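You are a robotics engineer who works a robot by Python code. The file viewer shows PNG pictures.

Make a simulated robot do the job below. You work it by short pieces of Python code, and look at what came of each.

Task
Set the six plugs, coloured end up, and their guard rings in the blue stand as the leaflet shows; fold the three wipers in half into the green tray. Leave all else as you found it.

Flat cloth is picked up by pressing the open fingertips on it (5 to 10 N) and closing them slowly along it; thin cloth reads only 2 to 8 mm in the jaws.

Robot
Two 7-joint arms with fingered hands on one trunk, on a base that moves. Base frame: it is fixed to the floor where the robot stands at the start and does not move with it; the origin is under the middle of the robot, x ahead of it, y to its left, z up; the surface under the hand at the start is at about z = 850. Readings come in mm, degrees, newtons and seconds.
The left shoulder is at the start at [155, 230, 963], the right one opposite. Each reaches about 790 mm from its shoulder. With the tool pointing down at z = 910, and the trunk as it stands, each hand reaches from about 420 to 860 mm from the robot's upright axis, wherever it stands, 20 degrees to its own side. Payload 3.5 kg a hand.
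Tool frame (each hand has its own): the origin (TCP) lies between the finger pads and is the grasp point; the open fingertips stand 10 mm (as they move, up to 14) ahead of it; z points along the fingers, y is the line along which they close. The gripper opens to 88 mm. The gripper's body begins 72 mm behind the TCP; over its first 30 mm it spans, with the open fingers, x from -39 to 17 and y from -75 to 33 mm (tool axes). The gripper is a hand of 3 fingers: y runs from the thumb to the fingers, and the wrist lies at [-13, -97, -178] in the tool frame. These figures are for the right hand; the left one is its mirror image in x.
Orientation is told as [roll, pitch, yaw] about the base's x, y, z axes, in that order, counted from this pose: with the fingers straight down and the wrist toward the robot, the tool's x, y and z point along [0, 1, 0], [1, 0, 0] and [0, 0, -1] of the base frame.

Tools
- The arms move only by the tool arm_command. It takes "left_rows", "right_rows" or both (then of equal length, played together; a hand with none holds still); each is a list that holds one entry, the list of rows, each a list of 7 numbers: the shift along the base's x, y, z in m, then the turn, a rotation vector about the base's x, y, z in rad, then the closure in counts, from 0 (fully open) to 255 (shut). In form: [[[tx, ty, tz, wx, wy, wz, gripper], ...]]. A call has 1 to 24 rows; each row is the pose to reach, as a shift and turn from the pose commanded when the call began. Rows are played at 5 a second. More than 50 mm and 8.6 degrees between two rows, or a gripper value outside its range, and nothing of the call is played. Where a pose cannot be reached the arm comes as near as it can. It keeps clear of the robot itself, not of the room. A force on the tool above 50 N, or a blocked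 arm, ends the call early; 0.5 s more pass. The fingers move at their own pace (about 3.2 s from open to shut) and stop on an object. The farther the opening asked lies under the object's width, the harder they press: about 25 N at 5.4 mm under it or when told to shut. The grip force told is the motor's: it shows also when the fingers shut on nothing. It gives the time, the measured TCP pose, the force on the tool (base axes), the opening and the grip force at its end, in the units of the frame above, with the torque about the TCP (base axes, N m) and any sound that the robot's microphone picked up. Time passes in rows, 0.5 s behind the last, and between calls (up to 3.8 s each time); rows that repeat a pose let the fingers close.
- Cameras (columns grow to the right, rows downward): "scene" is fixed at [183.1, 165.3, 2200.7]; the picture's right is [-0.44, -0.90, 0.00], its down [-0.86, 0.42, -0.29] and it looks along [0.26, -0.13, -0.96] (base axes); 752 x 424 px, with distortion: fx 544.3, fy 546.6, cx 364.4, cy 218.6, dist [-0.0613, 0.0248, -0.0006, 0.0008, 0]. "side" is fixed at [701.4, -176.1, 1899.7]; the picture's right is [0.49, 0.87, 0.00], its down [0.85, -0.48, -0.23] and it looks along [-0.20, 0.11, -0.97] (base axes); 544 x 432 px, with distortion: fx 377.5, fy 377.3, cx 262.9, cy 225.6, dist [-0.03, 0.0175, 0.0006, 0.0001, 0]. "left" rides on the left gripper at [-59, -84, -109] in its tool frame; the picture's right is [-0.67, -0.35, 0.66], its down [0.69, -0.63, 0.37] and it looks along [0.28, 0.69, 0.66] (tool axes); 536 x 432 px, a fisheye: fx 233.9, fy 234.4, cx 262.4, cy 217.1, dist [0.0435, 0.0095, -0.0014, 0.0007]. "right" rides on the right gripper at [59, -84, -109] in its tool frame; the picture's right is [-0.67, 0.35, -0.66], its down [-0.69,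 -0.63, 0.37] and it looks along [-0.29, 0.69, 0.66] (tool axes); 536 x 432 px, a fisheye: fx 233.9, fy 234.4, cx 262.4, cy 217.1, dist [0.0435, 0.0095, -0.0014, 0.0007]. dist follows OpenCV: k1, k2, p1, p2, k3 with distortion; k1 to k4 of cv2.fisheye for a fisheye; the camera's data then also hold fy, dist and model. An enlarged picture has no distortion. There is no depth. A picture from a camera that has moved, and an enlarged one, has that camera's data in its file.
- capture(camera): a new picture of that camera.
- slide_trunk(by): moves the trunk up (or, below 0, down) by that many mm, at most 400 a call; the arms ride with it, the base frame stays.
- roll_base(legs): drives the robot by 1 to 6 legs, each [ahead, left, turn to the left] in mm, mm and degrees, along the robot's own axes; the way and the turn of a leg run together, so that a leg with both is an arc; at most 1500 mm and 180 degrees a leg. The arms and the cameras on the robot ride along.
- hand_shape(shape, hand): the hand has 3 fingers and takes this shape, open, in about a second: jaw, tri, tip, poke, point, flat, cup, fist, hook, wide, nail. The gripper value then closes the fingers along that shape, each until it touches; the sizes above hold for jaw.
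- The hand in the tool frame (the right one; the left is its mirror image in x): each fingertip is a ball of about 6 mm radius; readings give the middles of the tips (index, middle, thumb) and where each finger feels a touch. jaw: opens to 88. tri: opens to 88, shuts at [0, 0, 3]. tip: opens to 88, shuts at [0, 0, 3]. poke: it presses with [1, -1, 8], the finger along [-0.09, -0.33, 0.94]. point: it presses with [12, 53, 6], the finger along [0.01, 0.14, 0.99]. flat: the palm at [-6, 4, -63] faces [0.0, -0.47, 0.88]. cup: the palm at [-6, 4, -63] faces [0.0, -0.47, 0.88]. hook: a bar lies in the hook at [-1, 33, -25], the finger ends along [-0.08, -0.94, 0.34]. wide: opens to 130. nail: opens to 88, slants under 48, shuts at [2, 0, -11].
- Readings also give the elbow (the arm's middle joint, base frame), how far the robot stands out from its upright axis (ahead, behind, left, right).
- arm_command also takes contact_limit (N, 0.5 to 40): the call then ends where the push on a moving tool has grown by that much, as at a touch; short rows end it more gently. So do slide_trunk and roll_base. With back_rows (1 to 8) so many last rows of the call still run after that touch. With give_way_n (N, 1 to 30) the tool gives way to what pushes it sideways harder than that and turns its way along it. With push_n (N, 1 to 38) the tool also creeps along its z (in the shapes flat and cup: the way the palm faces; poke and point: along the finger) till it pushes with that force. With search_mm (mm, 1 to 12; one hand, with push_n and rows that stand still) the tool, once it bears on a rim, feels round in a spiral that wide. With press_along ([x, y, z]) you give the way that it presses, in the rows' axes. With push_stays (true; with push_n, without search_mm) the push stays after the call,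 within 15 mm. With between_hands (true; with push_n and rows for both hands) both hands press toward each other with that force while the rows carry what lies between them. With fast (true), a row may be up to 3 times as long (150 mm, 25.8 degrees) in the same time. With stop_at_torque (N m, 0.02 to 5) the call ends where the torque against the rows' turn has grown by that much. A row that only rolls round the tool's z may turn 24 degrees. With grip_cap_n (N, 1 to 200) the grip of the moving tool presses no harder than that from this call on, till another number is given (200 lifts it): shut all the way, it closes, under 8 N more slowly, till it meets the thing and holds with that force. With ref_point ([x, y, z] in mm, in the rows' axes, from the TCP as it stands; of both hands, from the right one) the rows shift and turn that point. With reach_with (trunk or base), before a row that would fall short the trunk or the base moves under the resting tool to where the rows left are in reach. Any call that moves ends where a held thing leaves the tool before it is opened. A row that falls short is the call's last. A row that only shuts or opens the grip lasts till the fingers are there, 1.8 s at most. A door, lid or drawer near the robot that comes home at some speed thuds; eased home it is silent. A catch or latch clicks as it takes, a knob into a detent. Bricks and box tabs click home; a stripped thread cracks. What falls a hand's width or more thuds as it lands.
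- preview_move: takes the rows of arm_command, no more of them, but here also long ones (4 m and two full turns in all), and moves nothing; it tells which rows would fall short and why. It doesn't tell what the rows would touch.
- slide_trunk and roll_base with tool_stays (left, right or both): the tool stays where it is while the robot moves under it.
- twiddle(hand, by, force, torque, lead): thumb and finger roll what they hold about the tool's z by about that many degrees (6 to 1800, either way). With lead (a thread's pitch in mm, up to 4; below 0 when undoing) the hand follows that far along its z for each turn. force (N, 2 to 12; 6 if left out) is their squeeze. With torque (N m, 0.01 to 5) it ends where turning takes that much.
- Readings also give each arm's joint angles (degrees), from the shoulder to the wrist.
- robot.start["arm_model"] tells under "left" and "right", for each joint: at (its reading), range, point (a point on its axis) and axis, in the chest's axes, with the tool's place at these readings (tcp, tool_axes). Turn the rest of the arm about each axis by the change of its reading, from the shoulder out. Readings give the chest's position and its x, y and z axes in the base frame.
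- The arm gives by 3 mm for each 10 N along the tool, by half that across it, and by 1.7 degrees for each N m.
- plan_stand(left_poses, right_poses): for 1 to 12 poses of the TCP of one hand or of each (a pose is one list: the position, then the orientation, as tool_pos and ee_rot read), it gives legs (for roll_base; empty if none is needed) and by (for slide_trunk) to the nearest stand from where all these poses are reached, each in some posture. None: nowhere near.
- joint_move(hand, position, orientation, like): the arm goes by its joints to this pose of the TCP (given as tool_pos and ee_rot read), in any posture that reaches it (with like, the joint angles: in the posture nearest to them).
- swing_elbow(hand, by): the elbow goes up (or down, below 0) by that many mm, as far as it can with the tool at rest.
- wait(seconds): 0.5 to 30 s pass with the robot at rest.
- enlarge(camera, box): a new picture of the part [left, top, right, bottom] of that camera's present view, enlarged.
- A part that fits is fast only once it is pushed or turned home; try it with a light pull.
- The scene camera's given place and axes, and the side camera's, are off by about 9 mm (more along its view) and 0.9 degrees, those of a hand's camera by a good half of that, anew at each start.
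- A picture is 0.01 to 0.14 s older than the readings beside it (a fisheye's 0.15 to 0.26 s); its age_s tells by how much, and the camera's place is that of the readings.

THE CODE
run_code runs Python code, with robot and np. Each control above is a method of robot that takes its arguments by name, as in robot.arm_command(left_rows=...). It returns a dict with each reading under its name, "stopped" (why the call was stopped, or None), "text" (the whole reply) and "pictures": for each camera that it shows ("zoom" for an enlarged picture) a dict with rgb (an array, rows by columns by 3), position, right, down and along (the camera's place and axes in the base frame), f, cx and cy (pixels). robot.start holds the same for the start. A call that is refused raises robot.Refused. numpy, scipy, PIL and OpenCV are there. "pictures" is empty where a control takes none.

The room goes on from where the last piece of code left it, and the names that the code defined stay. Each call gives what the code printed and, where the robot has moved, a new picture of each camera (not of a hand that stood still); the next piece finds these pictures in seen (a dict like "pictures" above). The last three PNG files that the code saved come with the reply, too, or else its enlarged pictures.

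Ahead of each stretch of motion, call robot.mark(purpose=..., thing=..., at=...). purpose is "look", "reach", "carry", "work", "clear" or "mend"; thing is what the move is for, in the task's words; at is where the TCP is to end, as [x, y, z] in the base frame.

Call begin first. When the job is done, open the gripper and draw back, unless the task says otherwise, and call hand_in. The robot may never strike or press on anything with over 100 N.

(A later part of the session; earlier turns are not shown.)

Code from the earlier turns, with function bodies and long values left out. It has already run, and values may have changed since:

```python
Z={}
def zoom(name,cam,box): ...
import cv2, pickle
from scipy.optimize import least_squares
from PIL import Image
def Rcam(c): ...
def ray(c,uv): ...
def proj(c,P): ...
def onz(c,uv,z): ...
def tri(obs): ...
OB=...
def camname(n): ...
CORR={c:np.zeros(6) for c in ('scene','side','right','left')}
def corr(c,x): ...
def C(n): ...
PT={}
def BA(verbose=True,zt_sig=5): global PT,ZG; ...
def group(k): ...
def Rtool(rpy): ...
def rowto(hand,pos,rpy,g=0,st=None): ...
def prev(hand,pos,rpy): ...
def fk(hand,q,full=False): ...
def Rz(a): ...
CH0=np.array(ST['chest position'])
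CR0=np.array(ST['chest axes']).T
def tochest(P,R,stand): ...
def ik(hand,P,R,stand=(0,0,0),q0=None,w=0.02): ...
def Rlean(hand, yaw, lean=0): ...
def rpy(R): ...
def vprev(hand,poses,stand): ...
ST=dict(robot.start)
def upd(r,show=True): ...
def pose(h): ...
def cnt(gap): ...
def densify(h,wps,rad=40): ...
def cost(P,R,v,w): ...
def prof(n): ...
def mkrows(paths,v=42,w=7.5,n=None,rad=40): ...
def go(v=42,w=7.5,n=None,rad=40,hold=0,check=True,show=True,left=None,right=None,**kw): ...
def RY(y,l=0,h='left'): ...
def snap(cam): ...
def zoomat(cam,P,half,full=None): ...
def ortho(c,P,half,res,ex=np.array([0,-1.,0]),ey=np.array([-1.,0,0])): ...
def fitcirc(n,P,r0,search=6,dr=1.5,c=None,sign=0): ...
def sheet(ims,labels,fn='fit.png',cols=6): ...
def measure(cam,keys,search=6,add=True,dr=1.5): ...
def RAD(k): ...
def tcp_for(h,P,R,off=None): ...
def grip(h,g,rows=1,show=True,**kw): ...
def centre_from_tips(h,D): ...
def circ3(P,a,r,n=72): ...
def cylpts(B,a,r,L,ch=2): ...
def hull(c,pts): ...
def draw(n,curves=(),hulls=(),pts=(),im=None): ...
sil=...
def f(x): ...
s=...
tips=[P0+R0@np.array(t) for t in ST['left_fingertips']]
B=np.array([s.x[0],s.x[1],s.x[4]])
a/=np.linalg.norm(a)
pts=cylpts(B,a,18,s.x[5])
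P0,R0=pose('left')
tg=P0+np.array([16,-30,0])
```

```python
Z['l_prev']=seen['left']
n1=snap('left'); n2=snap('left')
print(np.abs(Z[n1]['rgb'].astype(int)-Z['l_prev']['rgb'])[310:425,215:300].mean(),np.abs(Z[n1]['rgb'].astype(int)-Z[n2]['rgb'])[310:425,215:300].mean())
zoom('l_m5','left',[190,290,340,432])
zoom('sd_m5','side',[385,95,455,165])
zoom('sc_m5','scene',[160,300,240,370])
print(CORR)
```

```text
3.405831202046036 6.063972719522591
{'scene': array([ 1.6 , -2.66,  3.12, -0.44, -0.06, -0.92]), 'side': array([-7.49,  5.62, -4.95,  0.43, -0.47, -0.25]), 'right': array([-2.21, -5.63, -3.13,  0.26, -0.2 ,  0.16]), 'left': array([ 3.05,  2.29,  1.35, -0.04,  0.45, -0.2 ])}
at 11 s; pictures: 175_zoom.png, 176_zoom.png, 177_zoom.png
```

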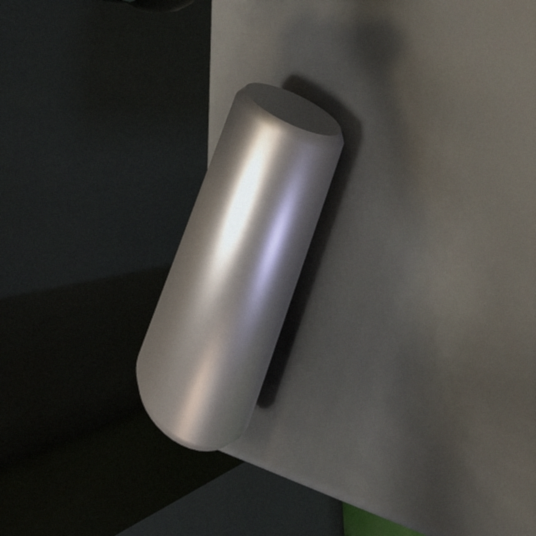

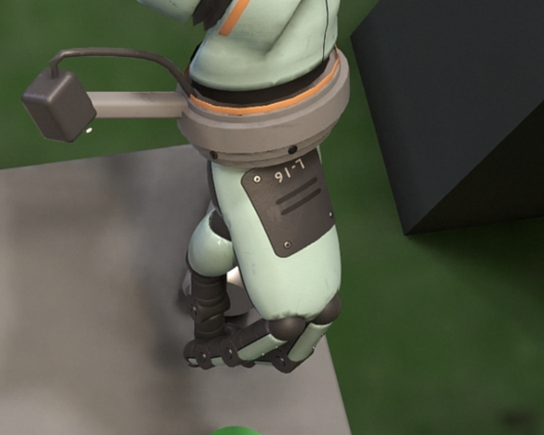

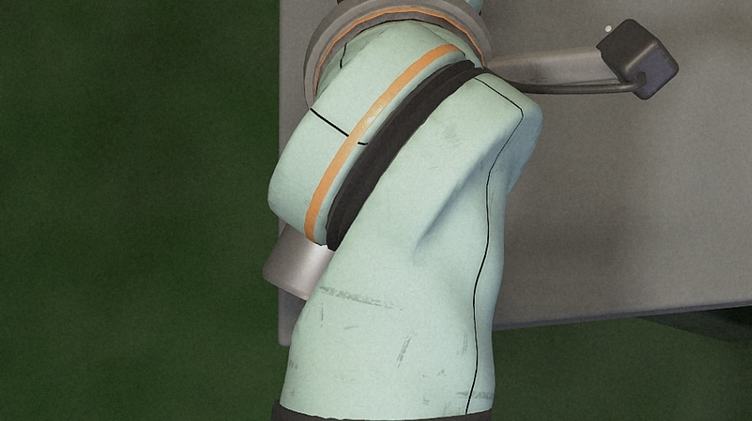

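```python
a=Z['l_m4']['rgb']; zoom('l_m4b','left',[170,170,370,370]); b=Z['l_m4b']['rgb']
g=lambda i:cv2.cvtColor(i[340:536,150:340],cv2.COLOR_RGB2GRAY).astype(np.float32)
print('shift',cv2.phaseCorrelate(g(a),g(b)))
g=lambda i:cv2.cvtColor(i[305:430,210:310],cv2.COLOR_RGB2GRAY).astype(np.float32)
print('shift',cv2.phaseCorrelate(g(Z['l_prev']['rgb']),g(Z[n1]['rgb'])),Z['l_prev']['age_s'],Z[n1]['age_s'])
o,ims,lb=measure('left',['p32','p28','r36'])
sil={'l_m5':[(236,94),(247,84),(270,84),(310,101),(338,123),(344,141),(300,275),(250,421),(235,442),(205,451),(170,438),(145,405),(136,368),(141,343),(190,213)],
     'sc_m5':[(285,228),(263,272),(266,281),(300,298)],
     'sd_m5':[(179,296),(186,311)]}
def lying(x): 
    a=np.array([np.cos(x[2]),np.sin(x[2]),0]); return np.array([x[0],x[1],x[3]])-a*x[4]/2,a
def f(x):
    B,a=lying(x); pts=cylpts(B,a,18,x[4]); r=[]
    for n,ps in sil.items():
        c=C(n); H=hull(c,pts); mm=np.linalg.norm(pts[0]-c['position'])/c['f']
        r+=[cv2.pointPolygonTest(H,(float(p[0]),float(p[1])),True)*mm for p in ps]
    return np.array(r+[(x[3]-875)/3,(x[4]-84)/2])
def njac(f,st): return lambda x:np.array([(f(x+d)-f(x-d))/(2*d.sum()) for d in np.diag(st)]).T
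s=least_squares(f,[480,480,np.radians(130),875,84],x_scale=[1,1,.01,1,1],jac=njac(f,[.2,.2,.003,.2,.2]))
print(s.x,np.degrees(s.x[2]),s.fun)
B,a=lying(s.x); pts=cylpts(B,a,18,s.x[4])
print('corner',onz(C('sc_m5'),(279,345),857),onz(C('sc_m5'),(279,0),857),onz(C('sc_m5'),(752,307),857))
Image.fromarray(np.hstack([draw(n,hulls=[pts])[:421] for n in sil])).save('a.png')
```

```text
shift ((0.015910454165606325, -0.0007182309870330528), 0.9319388647253315)
shift ((-0.012024713301265422, 0.5694206052439981), 1.0145025007629394) 0.177 0.177
p32 l_z10 d [-0.84  1.31] r 12.83 ok 1.00 rms 0.04
p28 l_z11 d [-0.74  0.7 ] r 10.88 ok 1.00 rms 0.04
r36 l_z12 d [0.17 0.78] r 25.73 ok 1.00 rms 0.04
[480.85 475.21   2.24 874.06  84.54] 128.33760380915305 [-0.35  0.51  0.89  1.13  1.21  1.05  0.25  0.11  0.62 -0.11 -0.28  0.29  0.22 -0.71 -0.73  0.72  0.78 -0.62 -0.36 -1.15 -3.52 -0.31  0.27]
corner [442.6  527.59 857.  ] [573.94 476.93 857.  ] [369.81 350.09 857.  ]
at 11 s; pictures: a.png
```

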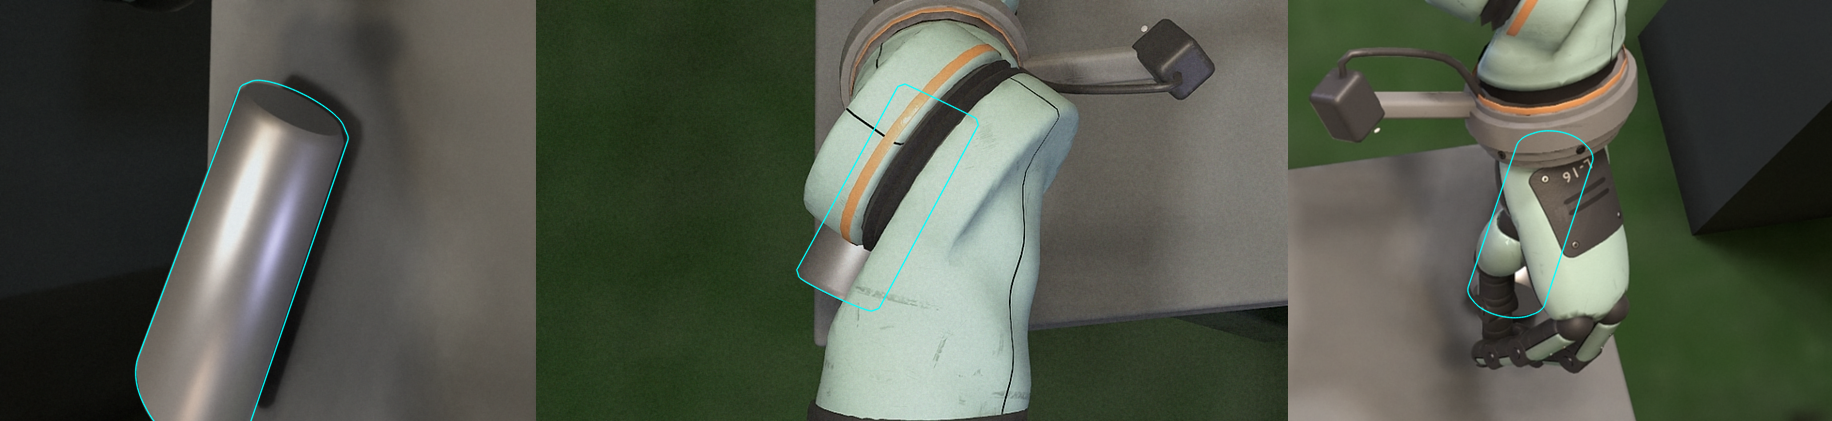

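```python
BA(False); print(CORR['left'],PT['r36'])
LY=s.x.copy()
print('cabinet',onz(C('sd_0'),(436,128),0),onz(C('sd_0'),(480,210),0),onz(C('sd_0'),(543,52),0),onz(C('sc_0'),(52,420),0),onz(C('sc_0'),(57,220),0))
print('stool',onz(C('sd_0'),(440,45),0),onz(C('sd_0'),(440,45),500),onz(C('sd_0'),(355,55),500))
a=np.array([np.cos(LY[2]),np.sin(LY[2]),0]); cen=np.array([LY[0],LY[1],LY[3]])
yaw=np.degrees(LY[2])-90
for L in (30,45,60,75,90):
    R=RY(yaw,L); G=cen+a*22
    q0=ST['left_joint angles']
    for P in (G-R[:,2]*55,G):
        q,e=ik('left',P,R,q0=q0); 
        el=CH0+CR0@fk('left',q,True)[2][3]
        print(L,P.round(),q.round(),round(e,1),'elbow',el.round())
    try:
        rows=mkrows({'left':[(pose('left')[0]+[-10,10,45],None,None),(G-R[:,2]*55+[0,0,40],None,None),(G-R[:,2]*55,R,cnt(60)),(G,R,cnt(55))]})
        print(len(rows['left_rows'][0]),robot.preview_move(**rows)['text'][:300])
    except Exception as e: print(e)
```

```text
[ 3.15  2.32  1.3   0.1   0.61 -0.27] [541.11 270.69 880.45]
cabinet [ 332.39 1151.41    0.  ] [ 833.34 1079.29   -0.  ] [ 244.5  1995.59    0.  ] [ 615.   1318.85    0.  ] [1388.84 1052.67    0.  ]
stool [ -91.62 1487.77    0.  ] [ 117.63 1047.7   500.  ] [-20.18 695.92 500.  ]
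30 [450. 514. 922.] [125. 144. -90. 117. 118. -66.  68.] 0.6 elbow [  35.  505. 1000.]
30 [467. 492. 874.] [114. 142. -93. 122. 108. -49.  70.] 0.0 elbow [  42.  502. 1025.]
9 every row is in reach
left fingertips at the last pose, as now bent (base frame): [[475.0, 490.0, 875.0], [467.0, 502.0, 866.0], [467.0, 495.0, 873.0]]
45 [443. 523. 913.] [106. 144. -90. 109. 146. -44.  37.] 20.6 elbow [  34.  492. 1045.]
45 [467. 492. 874.] [ 95. 144. -90. 120. 142. -22.  32.] 2.4 elbow [  39.  485. 1070.]
11 left hand would fall short: row 8, 9, 10 (row 8: joint 2 at its end (1 is at the shoulder); short by 10.0 mm and 3.0 degrees; another posture of the arm reaches the last pose; with reach_with the robot looks for a place from which the rows are in reach)
left fingertips at the last pose, as now bent 
60 [438. 530. 902.] [ 116.  144. -103.  105.  161.  -43.   24.] 31.5 elbow [  32.  500. 1015.]
60 [467. 492. 874.] [ 112.  144. -106.  116.  161.  -23.   15.] 10.6 elbow [  31.  498. 1024.]
12 left hand would fall short: row 8, 9, 10, 11, 12 (row 8: joint 2 at its end (1 is at the shoulder); short by 14.0 mm and 4.0 degrees; another posture of the arm reaches the last pose; with reach_with the robot looks for a place from which the rows are in reach)
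left fingertips at the last pose, as n
75 [434. 534. 888.] [ 132.  144. -115.  100.  161.  -45.   28.] 56.5 elbow [ 41. 510. 974.]
75 [467. 492. 874.] [ 128.  144. -118.  112.  161.  -26.   19.] 35.4 elbow [ 38. 508. 980.]
14 left hand would fall short: row 9, 10, 11, 12, 13, 14 (row 9: joint 2, 5 at its end (1 is at the shoulder); short by 11.0 mm and 4.0 degrees; another posture of the arm reaches the last pose; with reach_with the robot looks for a place from which the rows are in reach)
left fingertips at the last po
90 [433. 536. 874.] [ 140.  144. -122.   98.  161.  -43.   31.] 88.9 elbow [ 51. 514. 952.]
90 [467. 492. 874.] [ 101.  137. -121.  113.   49.   53.  103.] 0.0 elbow [  65.  507. 1039.]
16 left hand would fall short: row 10, 11, 12, 13, 14, 15, 16 (row 10: joint 2, 5 at its end (1 is at the shoulder); short by 18.0 mm and 6.0 degrees; another posture of the arm reaches the last pose; with reach_with the robot looks for a place from which the rows are in reach)
left fingertips at the l
at 11 s; pictures: scene, side
```

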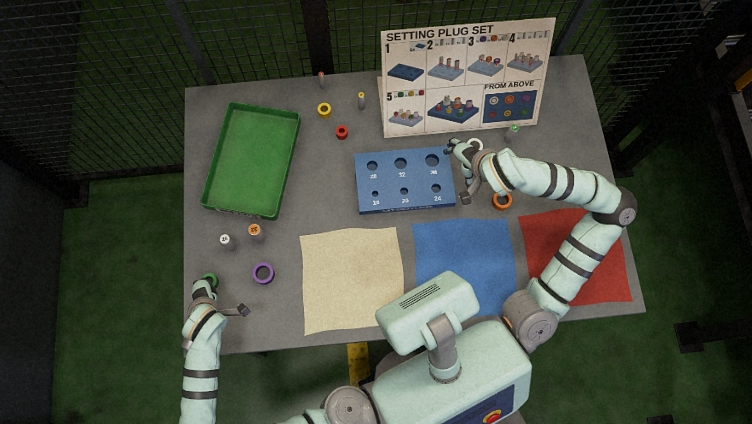

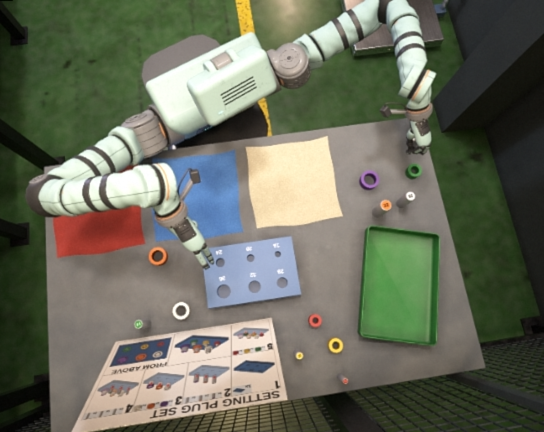

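```python
def cnt(gap): return float(np.clip((87.7-gap)/0.35,0,255))
G=cen+a*12
q,e=ik('left',G,RY(yaw,35),q0=ST['left_joint angles']); print(q.round(),e)
for hd in (-12,-20):
  for y in (-40,-60,-80,-100):
    qq=q
    for t in np.linspace(0,1,9)[1:]:
        P=G*(1-t)+np.array([*PT['h36'][:2],950])*t+[0,0,60*np.sin(np.pi*t)]
        qq,e=ik('left',P,RY(yaw+(y-yaw)*t,35-90*min(1,2*t)),(0,0,hd*t),q0=qq)
        if e>1: print('   t',t,qq.round(),round(e))
    print(hd,y,qq.round(),round(e,1))
R=RY(yaw,35); pre=G-R[:,2]*50
robot.mark(purpose='mend',thing='purple plug 36',at=list(G))
r=go(left=[(pose('left')[0]+[-15,20,30],None,cnt(15)),(pre+[10,-12,25],None,cnt(50)),(pre,R,cnt(60))],v=25,w=6)
```

```text
[116. 142. -95. 122. 109. -44.  68.] 0.01242428400266864
-12 -40 [ 136.    6.  -79.   53.   86. -119.   64.] 0.0
-12 -60 [ 130.   18.  -73.   76.   76. -107.   52.] 0.0
-12 -80 [124.  28. -69.  89.  68. -89.  32.] 0.0
-12 -100 [118.  36. -63.  93.  70. -68.   5.] 0.0
-20 -40 [ 129.   19.  -75.   70.   92. -136.   78.] 0.0
-20 -60 [ 124.   30.  -69.   88.   79. -120.   59.] 0.0
-20 -80 [118.  39. -65. 100.  71. -98.  37.] 0.0
-20 -100 [112.  47. -59. 104.  71. -76.  10.] 0.0
time: 13.0
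left_tool_pos: [455.5, 507.2, 914.5]
left_ee_rot: [-34.7, 0.0, 38.3]
left_force: [-2.3, 0.3, 0.3]
left_torque: [-0.22, -0.31, -0.2]
left_finger_gap: 58.3
left_finger_force: 0.1
left_fingertips: [[-4.9, 36.1, 2.3], [10.3, 36.3, 2.8], [0.0, -35.7, 3.5]]
left_joint angles: [116.4, 145.9, -88.0, 118.0, 121.6, -54.3, 62.0]
right_tool_pos: [513.3, -230.3, 1062.6]
right_ee_rot: [0.0, 0.1, 0.0]
right_force: [-0.3, -0.6, 0.3]
right_torque: [0.04, -0.16, 0.06]
right_finger_gap: 87.7
right_finger_force: 0.0
right_fingertips: [[4.8, 49.5, 1.4], [-9.5, 50.0, 3.2], [0.3, -50.5, 1.2]]
right_joint angles: [158.8, 89.2, -88.8, 111.1, -115.1, 110.8, -161.1]
left joints allow a turn about the tool's z of: [80.0, -90.0]
robot x, y, heading: [1.3, 1.3, 0.2]
chest position: [97.4, 0.6, 950.9]
at 13 s; pictures: scene, left, side
```

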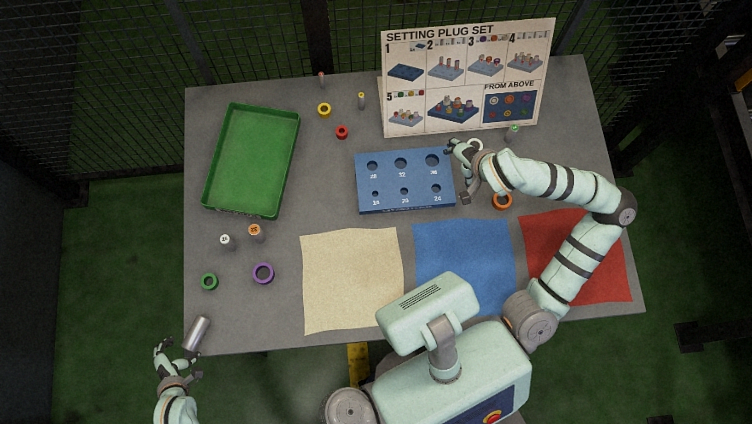

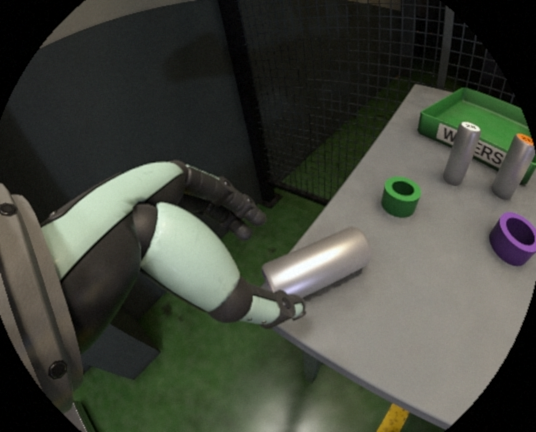

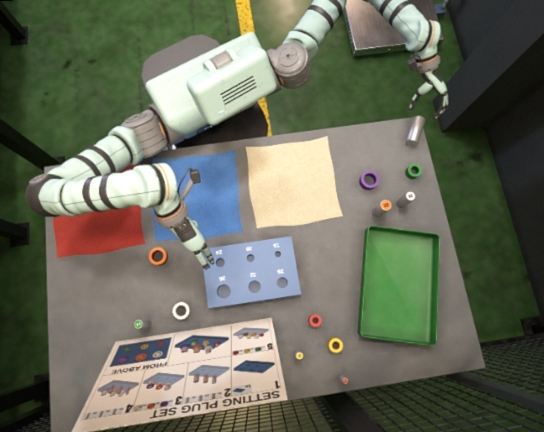

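```python
o,ims,lb=measure('left',['r24','p28','p32','r36'],search=8)
sheet(ims,lb)
P0,R0=pose('left'); tips=[P0+R0@np.array(t) for t in ST['left_fingertips']]
TIP={}
nA=zoomat('side',(P0+cen)/2,70); nB=zoomat('scene',(P0+cen)/2,70)
def big(im,s=2,g=.7): return np.array(Image.fromarray((255*(im/255)**g).astype(np.uint8)).resize((int(im.shape[1]*s),int(im.shape[0]*s)),Image.BICUBIC))
def tipdraw(n,tips,hulls=()):
    c=C(n); return draw(n,hulls=hulls,curves=[circ3(t,t-c['position'],6) for t in tips])
B,a=lying(LY); pts=cylpts(B,a,18,LY[4])
Image.fromarray(big(tipdraw(nA,tips,[pts]))).save('a.png');Image.fromarray(big(tipdraw(nB,tips,[pts]))).save('b.png')
print(nA,nB,[proj(C(n),np.array(tips))*2 for n in (nA,nB)])
```

```text
r24 l_z14 d [0.14 1.26] r 19.70 ok 1.00 rms 0.06
p28 l_z15 d [-0.9   2.21] r 10.80 ok 1.00 rms 0.04
p32 l_z16 d [-0.7   2.73] r 13.82 ok 0.89 rms 0.29
r36 l_z17 d [0.56 1.74] r 25.59 ok 0.83 rms 0.14
sd_z19 sc_z21 [array([[878.03, 355.8 ],
       [874.09, 316.54],
       [398.31, 179.35]]), array([[470.44, 393.27],
       [450.02, 466.59],
       [849.49, 605.64]])]
at 13 s; pictures: fit.png, a.png, b.png
```

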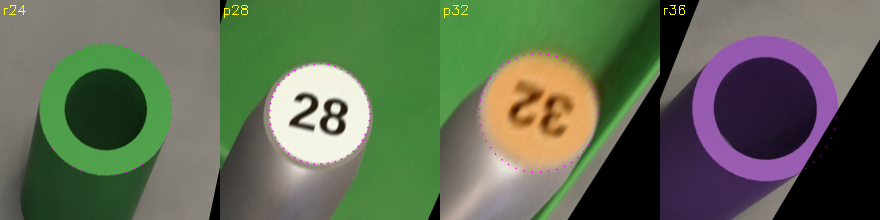

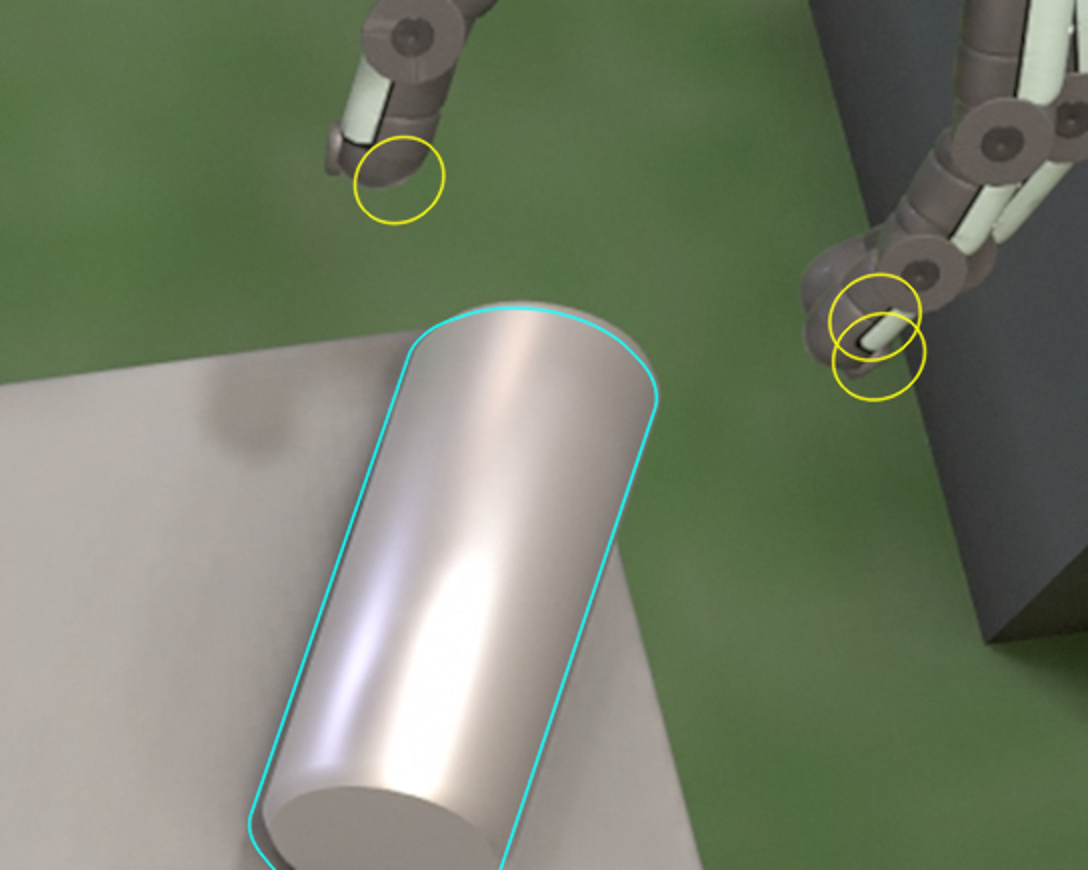

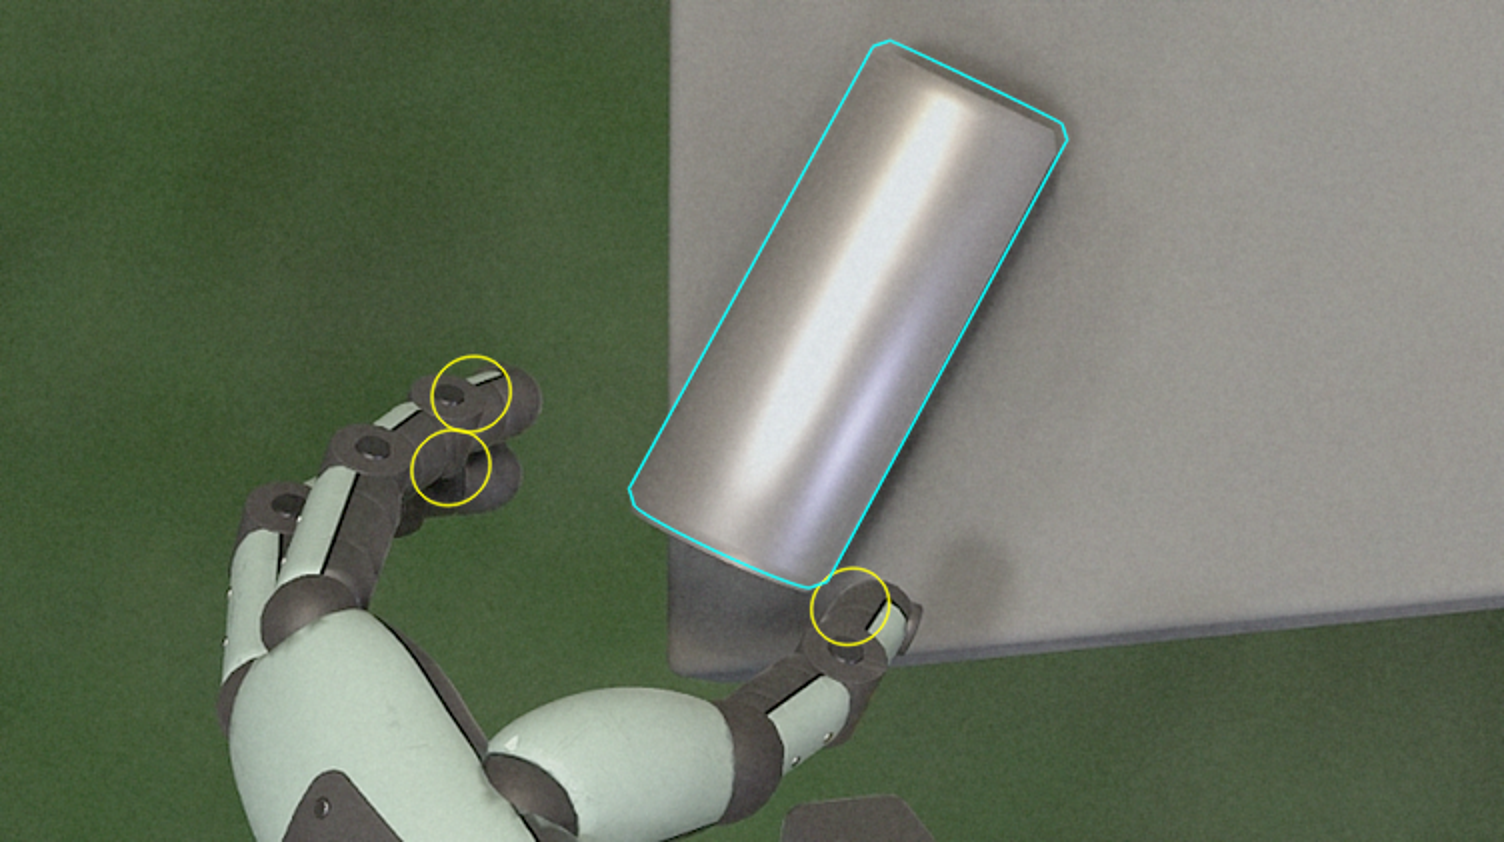

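```python
OB['p32'].pop(); OB['r36'].pop()
FIX=[]
for t,uv in zip(tips,[(849,331),(846,284),(385,145)]): FIX.append((nA,t,np.array(uv)/2-.25,0.7))
for t,uv in zip(tips,[(502,403),(483,474),(871,617)]): FIX.append((nB,t,np.array(uv)/2-.25,0.7))
OB['r28']=[o for o in OB['r28'] if o[0]!='l_stand']; OB.pop('ty4'); PT.pop('ty4')
POSEOF={}
def BA(verbose=True,keys=None):
    """joint fit: camera mounts, points, and a small error of each arm pose"""
    global ZG
    ks=list(OB); cams=list(CORR); G=['s','r','t']
    pk=lambda n:(n[0],)+tuple(np.round(Z[n]['position']/1.5)) if n[:2] in('l_','r_') else None
    ps=sorted({pk(o[0]) for k in ks for o in OB[k]}-{None}); n0=24+3*len(ks)
    x0=np.concatenate([np.concatenate([CORR[c] for c in cams])]+[PT[k] for k in ks]+[np.zeros(6*len(ps))]+[np.array([885,880,856.])])
    grp=lambda k:{'h':'s','c':'s','t':'t','r':'r'}.get(k[0]) if k!='tLf' else None
    names=sorted({o[0] for k in ks for o in OB[k]}|{f[0] for f in FIX}); meta={n:{a:b for a,b in Z[n].items() if a!='rgb'} for n in names}
    PK={n:pk(n) for n in names}
    def res(x,det=False):
        cx={c:x[6*i:6*i+6] for i,c in enumerate(cams)}; r=[]; D={}; zg=dict(zip(G,x[-3:]))
        pe={p:x[n0+6*i:n0+6*i+6] for i,p in enumerate(ps)}
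        cc={n:corr(meta[n],cx[camname(n)]+pe.get(PK[n],0)) for n in names}
        for i,k in enumerate(ks):
            P=x[24+3*i:27+3*i]
            for n,uv,*s in OB[k]:
                e=proj(cc[n],P)-uv; mm=np.linalg.norm(P-cc[n]['position'])/cc[n]['f']
                r+=list(e/np.hypot((s[0] if s else 1)*.7,.12/mm)); D[k,n]=e*mm
            if grp(k): r.append((P[2]-zg[grp(k)])/(1.5 if k[0]=='t' else .25))
        for j,(n,P,uv,sg) in enumerate(FIX):
            c=corr(meta[n],cx[camname(n)]); mm=np.linalg.norm(P-c['position'])/c['f']; e=(proj(c,P)-uv)*mm; r+=list(e/sg); D['fix',j]=e
        for c in cams: r+=list(cx[c]/(np.array([6,6,10,.6,.6,.6]) if c in('scene','side') else np.array([3.5,3.5,6,.4,.4,.4])))
        for p in ps: r+=list(pe[p]/np.array([.5,.5,.5,.08,.08,.08]))
        r.append((zg['t']-852)/6)
        for k,Pk,sg in PRI: r+=list((x[24+3*ks.index(k):27+3*ks.index(k)]-Pk)/sg)
        return D if det else np.array(r)
    s=least_squares(res,x0,loss='soft_l1',f_scale=2,x_scale='jac',max_nfev=12)
    for i,c in enumerate(cams): CORR[c]=s.x[6*i:6*i+6]
    for i,k in enumerate(ks): PT[k]=s.x[24+3*i:27+3*i]
    ZG=dict(zip(G,s.x[-3:])); sd=np.sqrt(np.diag(np.linalg.pinv(s.jac.T@s.jac)))
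    if verbose:
        D=res(s.x,True)
        for c in cams: print(c,CORR[c])
        print({k:round(v,1) for k,v in ZG.items()},'cost',round(s.cost,1))
        for i,k in enumerate(ks):
            if keys is None or k in keys: print(k,PT[k],'sd',sd[24+3*i:27+3*i],[round(float(np.linalg.norm(D[k,n])),1) for n,*_ in OB[k]])
        print('fix',[D['fix',j].round(1).tolist() for j in range(len(FIX))])
        print('pose err',[np.round(s.x[n0+6*i:n0+6*i+3],1).tolist() for i in range(len(ps))])
PRI=[]
import time; t0=time.time(); BA(keys=['h36','h28','p36','p32','p28','r36','r24']); print(time.time()-t0)
nC=zoomat('left',(P0+cen)/2,62)
Image.fromarray(big(tipdraw(nC,tips))).save('a.png'); print(nC,proj(C(nC),np.array(tips))*2)
```

```text
scene [ 1.83 -3.54 -0.31 -0.43  0.03 -1.15]
side [-6.71  6.54 -6.8   0.44 -0.54 -0.47]
right [-3.1  -6.4  -2.27  0.33 -0.25 -0.06]
left [ 1.31  2.54  3.48 -0.17  0.46 -0.35]
{'s': np.float64(884.6), 'r': np.float64(878.8), 't': np.float64(856.0)} cost 42.5
h28 [671.82 -98.48 884.55] sd [1.61 1.42 1.05] [0.0, 0.1, 0.1, 1.3, 0.1]
h36 [ 613.89 -245.08  884.51] sd [1.88 1.68 1.06] [0.1, 0.0, 0.1, 0.6]
p36 [520.09 434.56 938.58] sd [0.46 0.58 1.04] [0.0, 0.1, 1.0, 0.0]
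p32 [635.94 243.17 935.7 ] sd [0.86 0.89 1.06] [0.1, 0.0, 0.0, 0.0]
p28 [647.88 317.24 932.53] sd [0.75 0.82 1.06] [0.1, 0.2, 0.0, 0.0, 0.0]
r36 [544.15 271.89 878.84] sd [0.73 0.76 1.01] [0.2, 0.2, 0.0, 0.1]
r24 [586.31 401.44 878.73] sd [0.56 0.64 0.97] [0.1, 0.2, 0.0, 0.0]
fix [[0.5, 0.5], [0.3, 1.8], [-2.0, 2.6], [-1.4, 0.7], [-1.6, 1.1], [0.3, -0.0]]
pose err [[-0.1, 0.6, -0.0], [0.0, -0.3, -0.4], [-0.3, -0.0, 1.0], [-0.1, -0.1, 0.2], [-0.0, -0.1, -0.0]]
1.8545911312103271
l_z23 [[223.82 145.71]
 [154.3  220.96]
 [439.84 650.76]]
at 13 s; pictures: a.png
```

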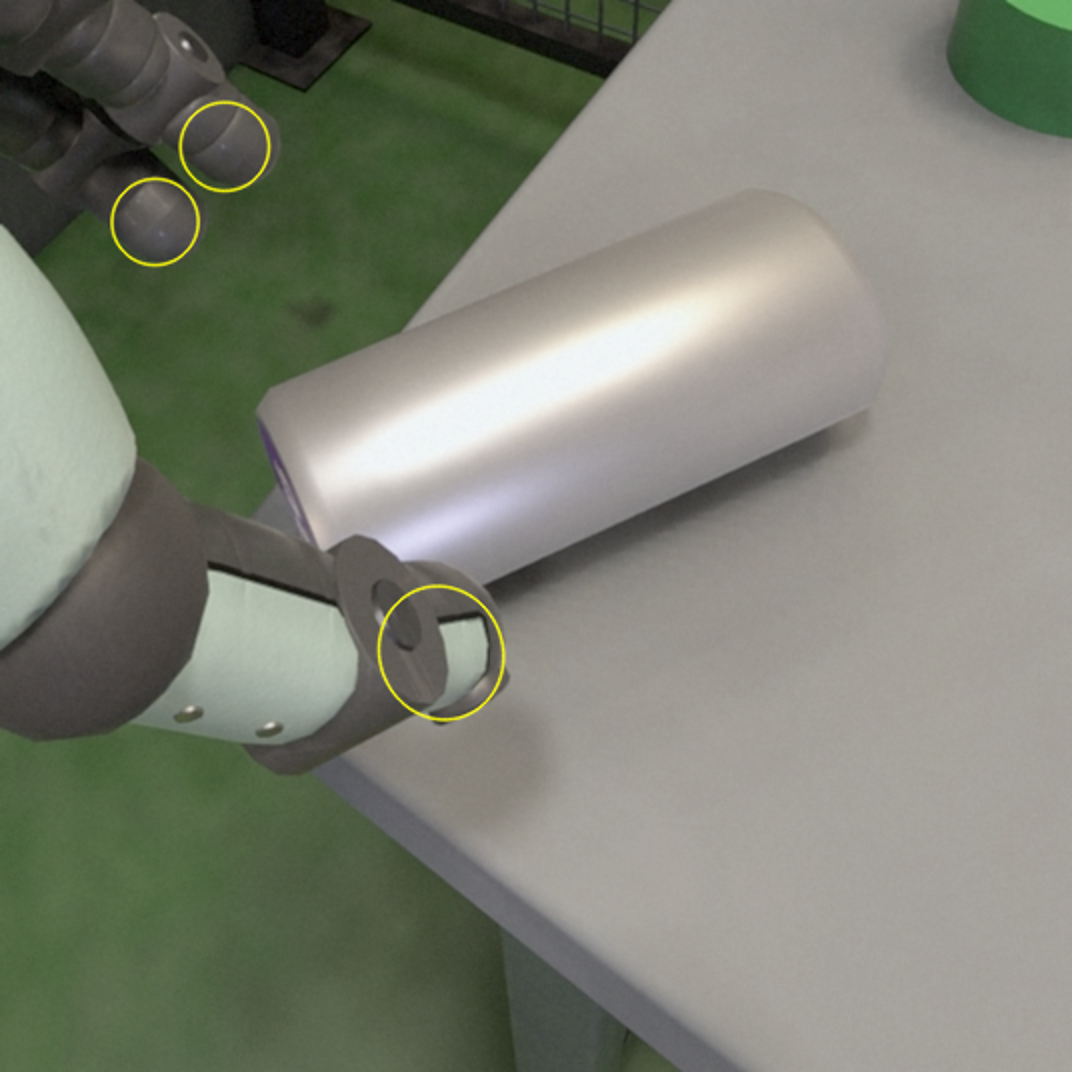

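```python
for t,uv in zip(tips,[(231,141),(158,219),(442,632)]): FIX.append((nC,t,np.array(uv)/2-.25,0.7))
BA(keys=['h36','p36','r24'])
sil={nC:[(257,410),(272,390),(400,335),(600,251),(748,190),(790,198),(845,255),(885,335),(885,372),(873,405),(700,487),(500,577),(290,510),(265,450)],
     nA:[(412,348),(450,314),(515,301),(590,315),(640,352),(659,398),(600,577),(505,850),(340,570),(265,797),(268,835)],
     nB:[(630,492),(640,515),(720,555),(808,592),(826,583),(940,372),(1059,147),(1053,130),(885,49),(868,56),(750,270)]}
def f(x):
    B,a=lying(x); pts=cylpts(B,a,18,x[4]); r=[]
    for n,ps in sil.items():
        c=C(n); H=hull(c,pts); mm=np.linalg.norm(pts[0]-c['position'])/c['f']
        r+=[cv2.pointPolygonTest(H,(p[0]/2-.25,p[1]/2-.25),True)*mm for p in ps]
    return np.array(r)
s=least_squares(f,LY,x_scale=[1,1,.01,1,1],jac=njac(f,[.2,.2,.003,.2,.2]))
print(s.x,np.degrees(s.x[2]),s.fun); LY=s.x.copy()
```

```text
scene [ 1.85 -3.56 -0.27 -0.43  0.03 -1.14]
side [-6.71  6.53 -6.79  0.44 -0.54 -0.47]
right [-3.08 -6.42 -2.26  0.34 -0.25 -0.06]
left [ 1.24  2.58  3.49 -0.17  0.46 -0.35]
{'s': np.float64(884.7), 'r': np.float64(878.8), 't': np.float64(856.0)} cost 47.5
h36 [ 613.92 -245.06  884.59] sd [1.76 1.48 0.91] [0.2, 0.0, 0.2, 0.7]
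p36 [520.06 434.57 938.53] sd [0.45 0.49 0.85] [0.0, 0.1, 1.1, 0.0]
r24 [586.28 401.44 878.71] sd [0.53 0.55 0.81] [0.1, 0.2, 0.1, 0.0]
fix [[0.6, 0.6], [0.4, 1.9], [-1.9, 2.6], [-1.5, 0.7], [-1.7, 1.1], [0.2, -0.1], [-0.9, 0.7], [-0.4, 0.3], [-0.1, 2.0]]
pose err [[0.1, 0.2, -0.1], [0.1, -0.3, -0.3], [-0.2, 0.0, 1.0], [-0.1, -0.1, 0.1], [0.0, -0.0, -0.0]]
[483.99 479.61   2.24 871.15  84.09] 128.42576757580846 [-0.2   0.05 -0.11 -0.06  0.16 -0.22  0.74 -0.03  0.01 -0.09 -0.36 -0.16 -0.31 -0.66  0.03 -0.2  -0.15 -0.22  0.01 -0.25 -0.12  0.78  0.42  0.59  0.8   0.28
  0.61  0.9   0.09  0.03 -0.13 -0.17 -0.42 -0.59 -0.    0.14]
at 13 s; pictures: none, as the robot has not moved
```

```python
def brief(h):
    print(h,'pos',ST[h+'_tool_pos'],'rot',ST[h+'_ee_rot'],'F',ST[h+'_force'],'gap',ST[h+'_finger_gap'],'grip',ST[h+'_finger_force'],'\n   tips',ST[h+'_fingertips'],'touch',LAST.get(h+'_touch'),'q',ST[h+'_joint angles'],'t',ST['time'],'stopped',LAST.get('stopped'))
    ex=[l for l in LAST['text'].split('\n') if not l.startswith(('left','right','time','trunk','robot x','stands','chest'))]
    if ex: print('   ',ex)
def upd(r,show=True):
    global LAST
    LAST=r
    for k,v in r.items():
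        if k not in('pictures','text'): ST[k]=v
    return r
B,a=lying(LY); cen=np.array([LY[0],LY[1],872.]); yaw=np.degrees(LY[2])-90
R=RY(yaw,35); G=cen+a*16+[0,0,2.3]
robot.mark(purpose='mend',thing='purple plug 36',at=list(G))
go(left=[(G-R[:,2]*22,R,cnt(54)),(G,R,cnt(48))],v=14); brief('left')
grip('left',cnt(32),2); brief('left')
nC=zoomat('left',G,50)
```

```text
left pos [473.9, 492.1, 874.7] rot [-35.2, -0.1, 38.3] F [-1.2, -0.4, -0.6] gap 48.5 grip 0.1 
   tips [[-5.3, 30.2, 3.3], [10.1, 30.0, 3.1], [0.3, -31.8, 1.5]] touch None q [114.0, 143.0, -94.0, 121.3, 111.6, -43.4, 65.0] t 14.5 stopped None
left pos [473.8, 492.1, 874.9] rot [-35.2, -0.1, 38.3] F [-1.7, -0.2, -0.5] gap 33.8 grip 0.1 
   tips [[-5.3, 22.9, 3.1], [10.6, 23.3, 3.8], [0.0, -23.5, 2.0]] touch [None, None, [1.4, -18.2, 3.9]] q [114.0, 143.0, -94.0, 121.3, 111.6, -43.4, 65.0] t 15.8 stopped None
at 16 s; pictures: scene, left, side, 207_zoom.png
```

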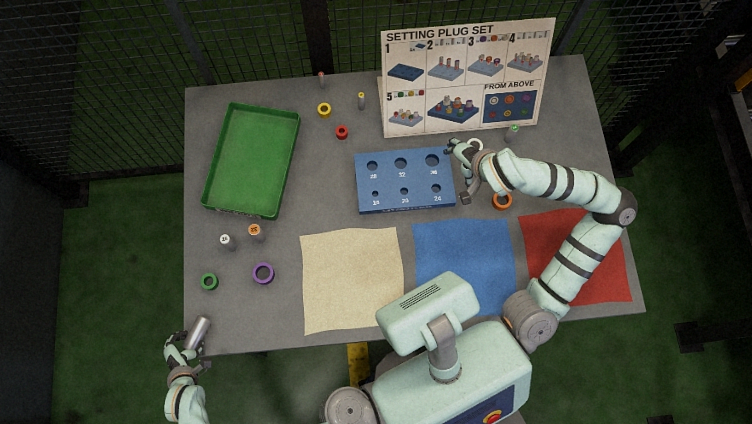

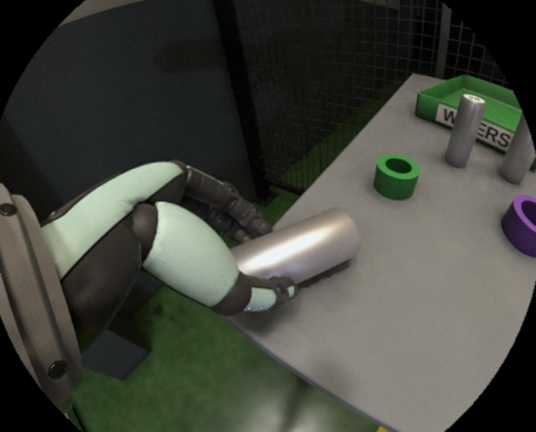

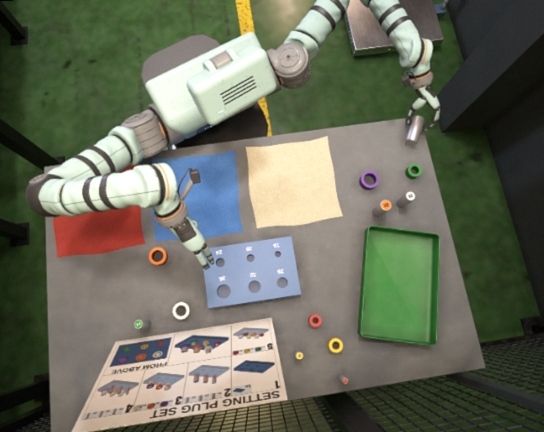

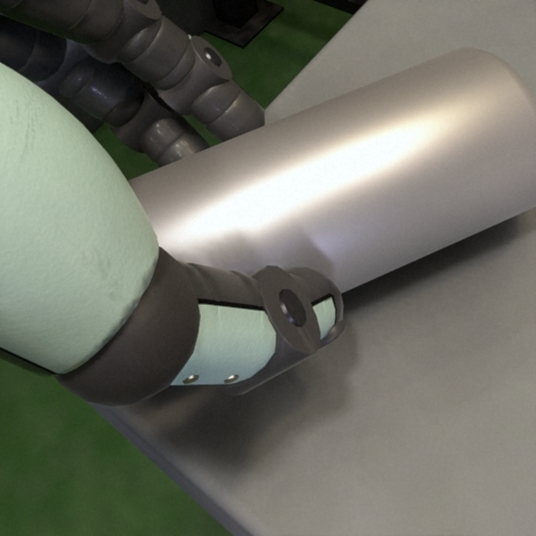

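```python
P0,R0=pose('left'); tips=[P0+R0@np.array(t) for t in ST['left_fingertips']]; print(tips)
nA=zoomat('side',G,45); nB=zoomat('scene',G,45); nC=zoomat('left',G-a*10,62)
B,a=lying(LY); pts=cylpts(B,a,18,LY[4])
for n,fn in zip((nA,nB,nC),'abc'): Image.fromarray(big(tipdraw(n,tips,[pts]))).save(fn+'.png')
```

```text
[array([495.56, 501.49, 875.46]), array([488.09, 511.63, 865.73]), array([456.07, 476.63, 873.22])]
at 16 s; pictures: a.png, b.png, c.png
```

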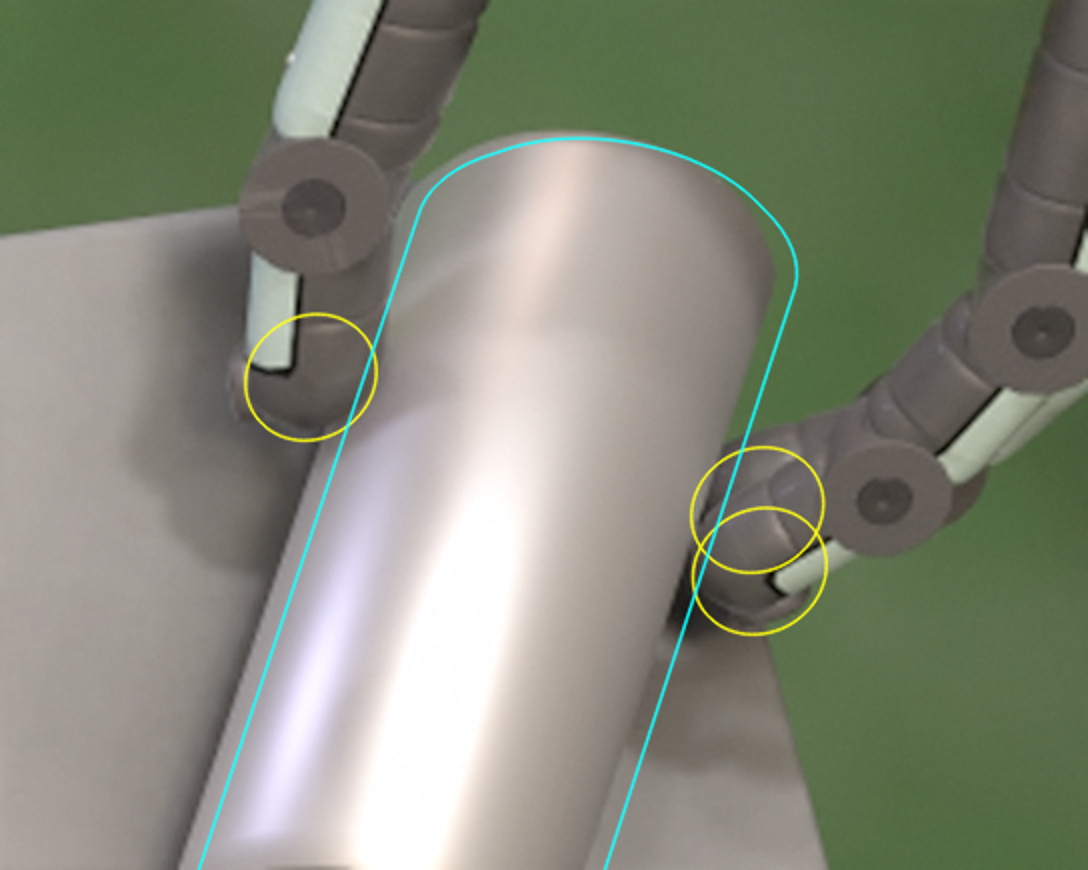

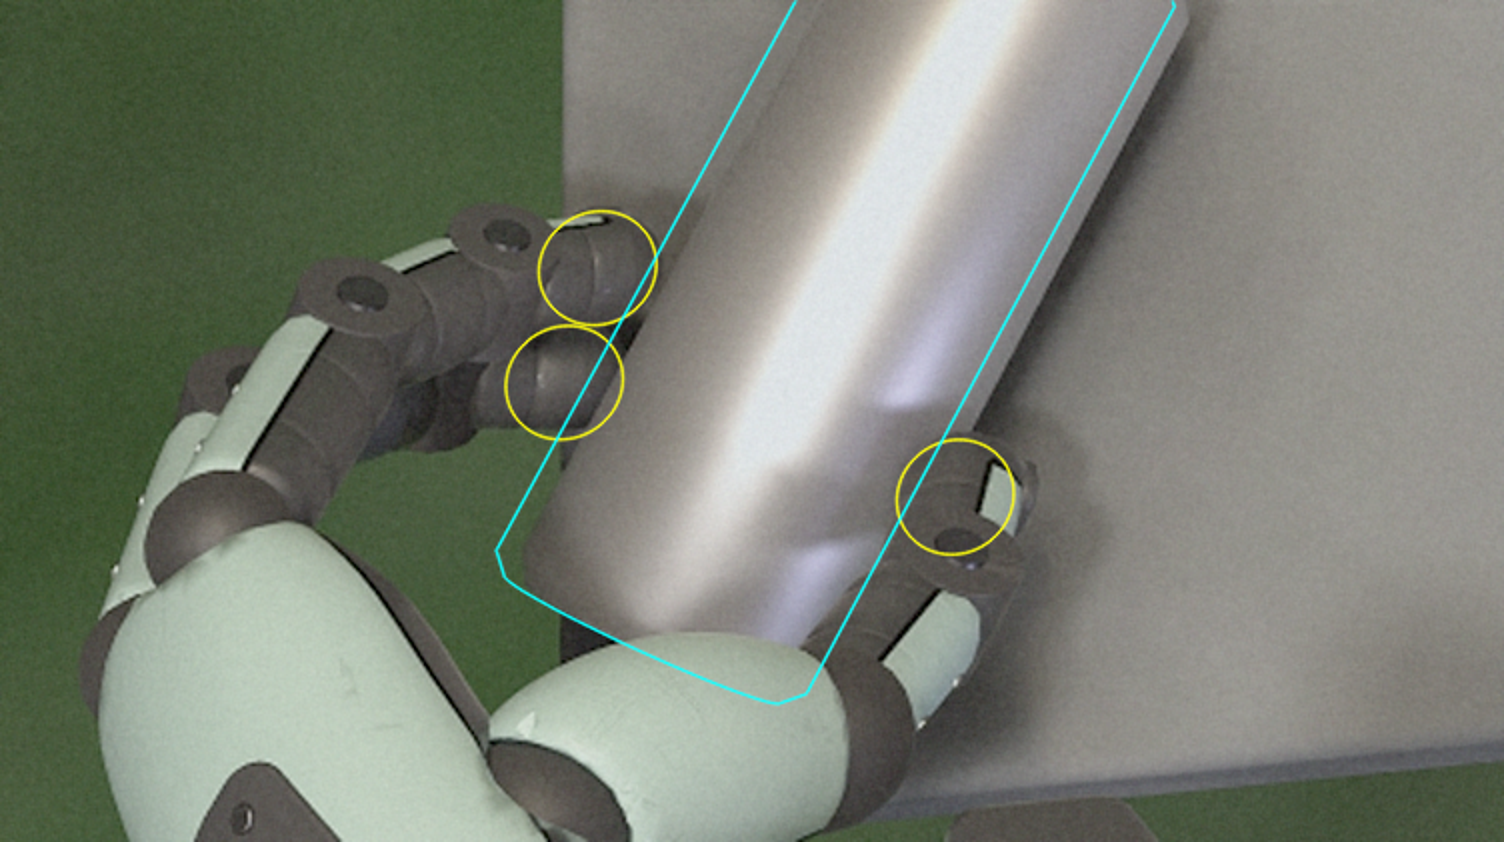

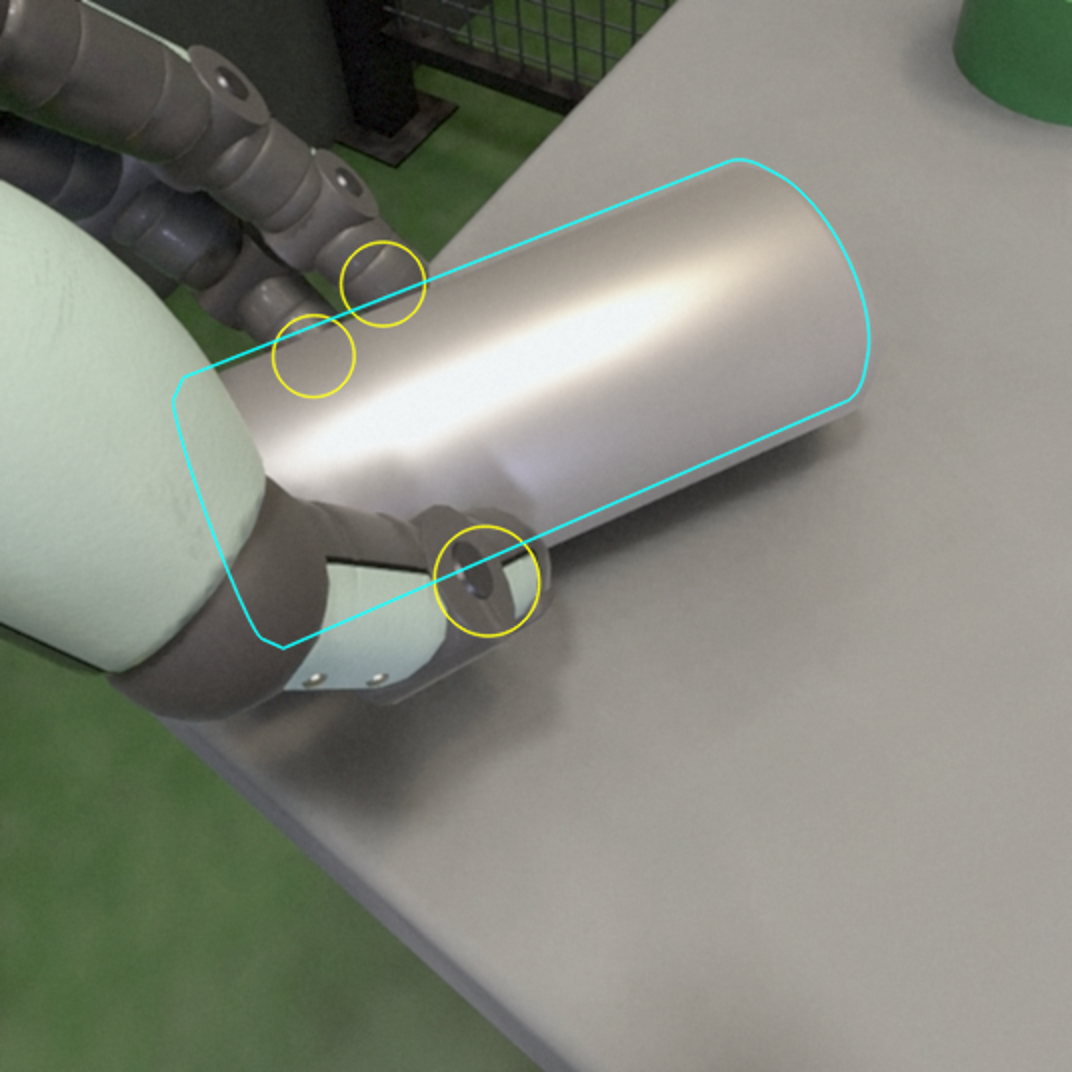

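```python
grip('left',cnt(28),2); brief('left')
```

```text
left pos [473.7, 492.0, 875.3] rot [-35.2, -0.1, 38.3] F [-1.7, -0.4, 0.3] gap 28.9 grip 4.0 
   tips [[-4.4, 20.5, 3.0], [8.6, 21.1, 2.7], [0.3, -21.6, 2.1]] touch [[-4.6, 17.1, 4.5], [8.9, 17.0, 3.1], [-0.1, -17.1, 3.1]] q [114.0, 143.0, -94.0, 121.3, 111.7, -43.4, 65.0] t 16.9 stopped None
at 17 s; pictures: scene, left, side
```

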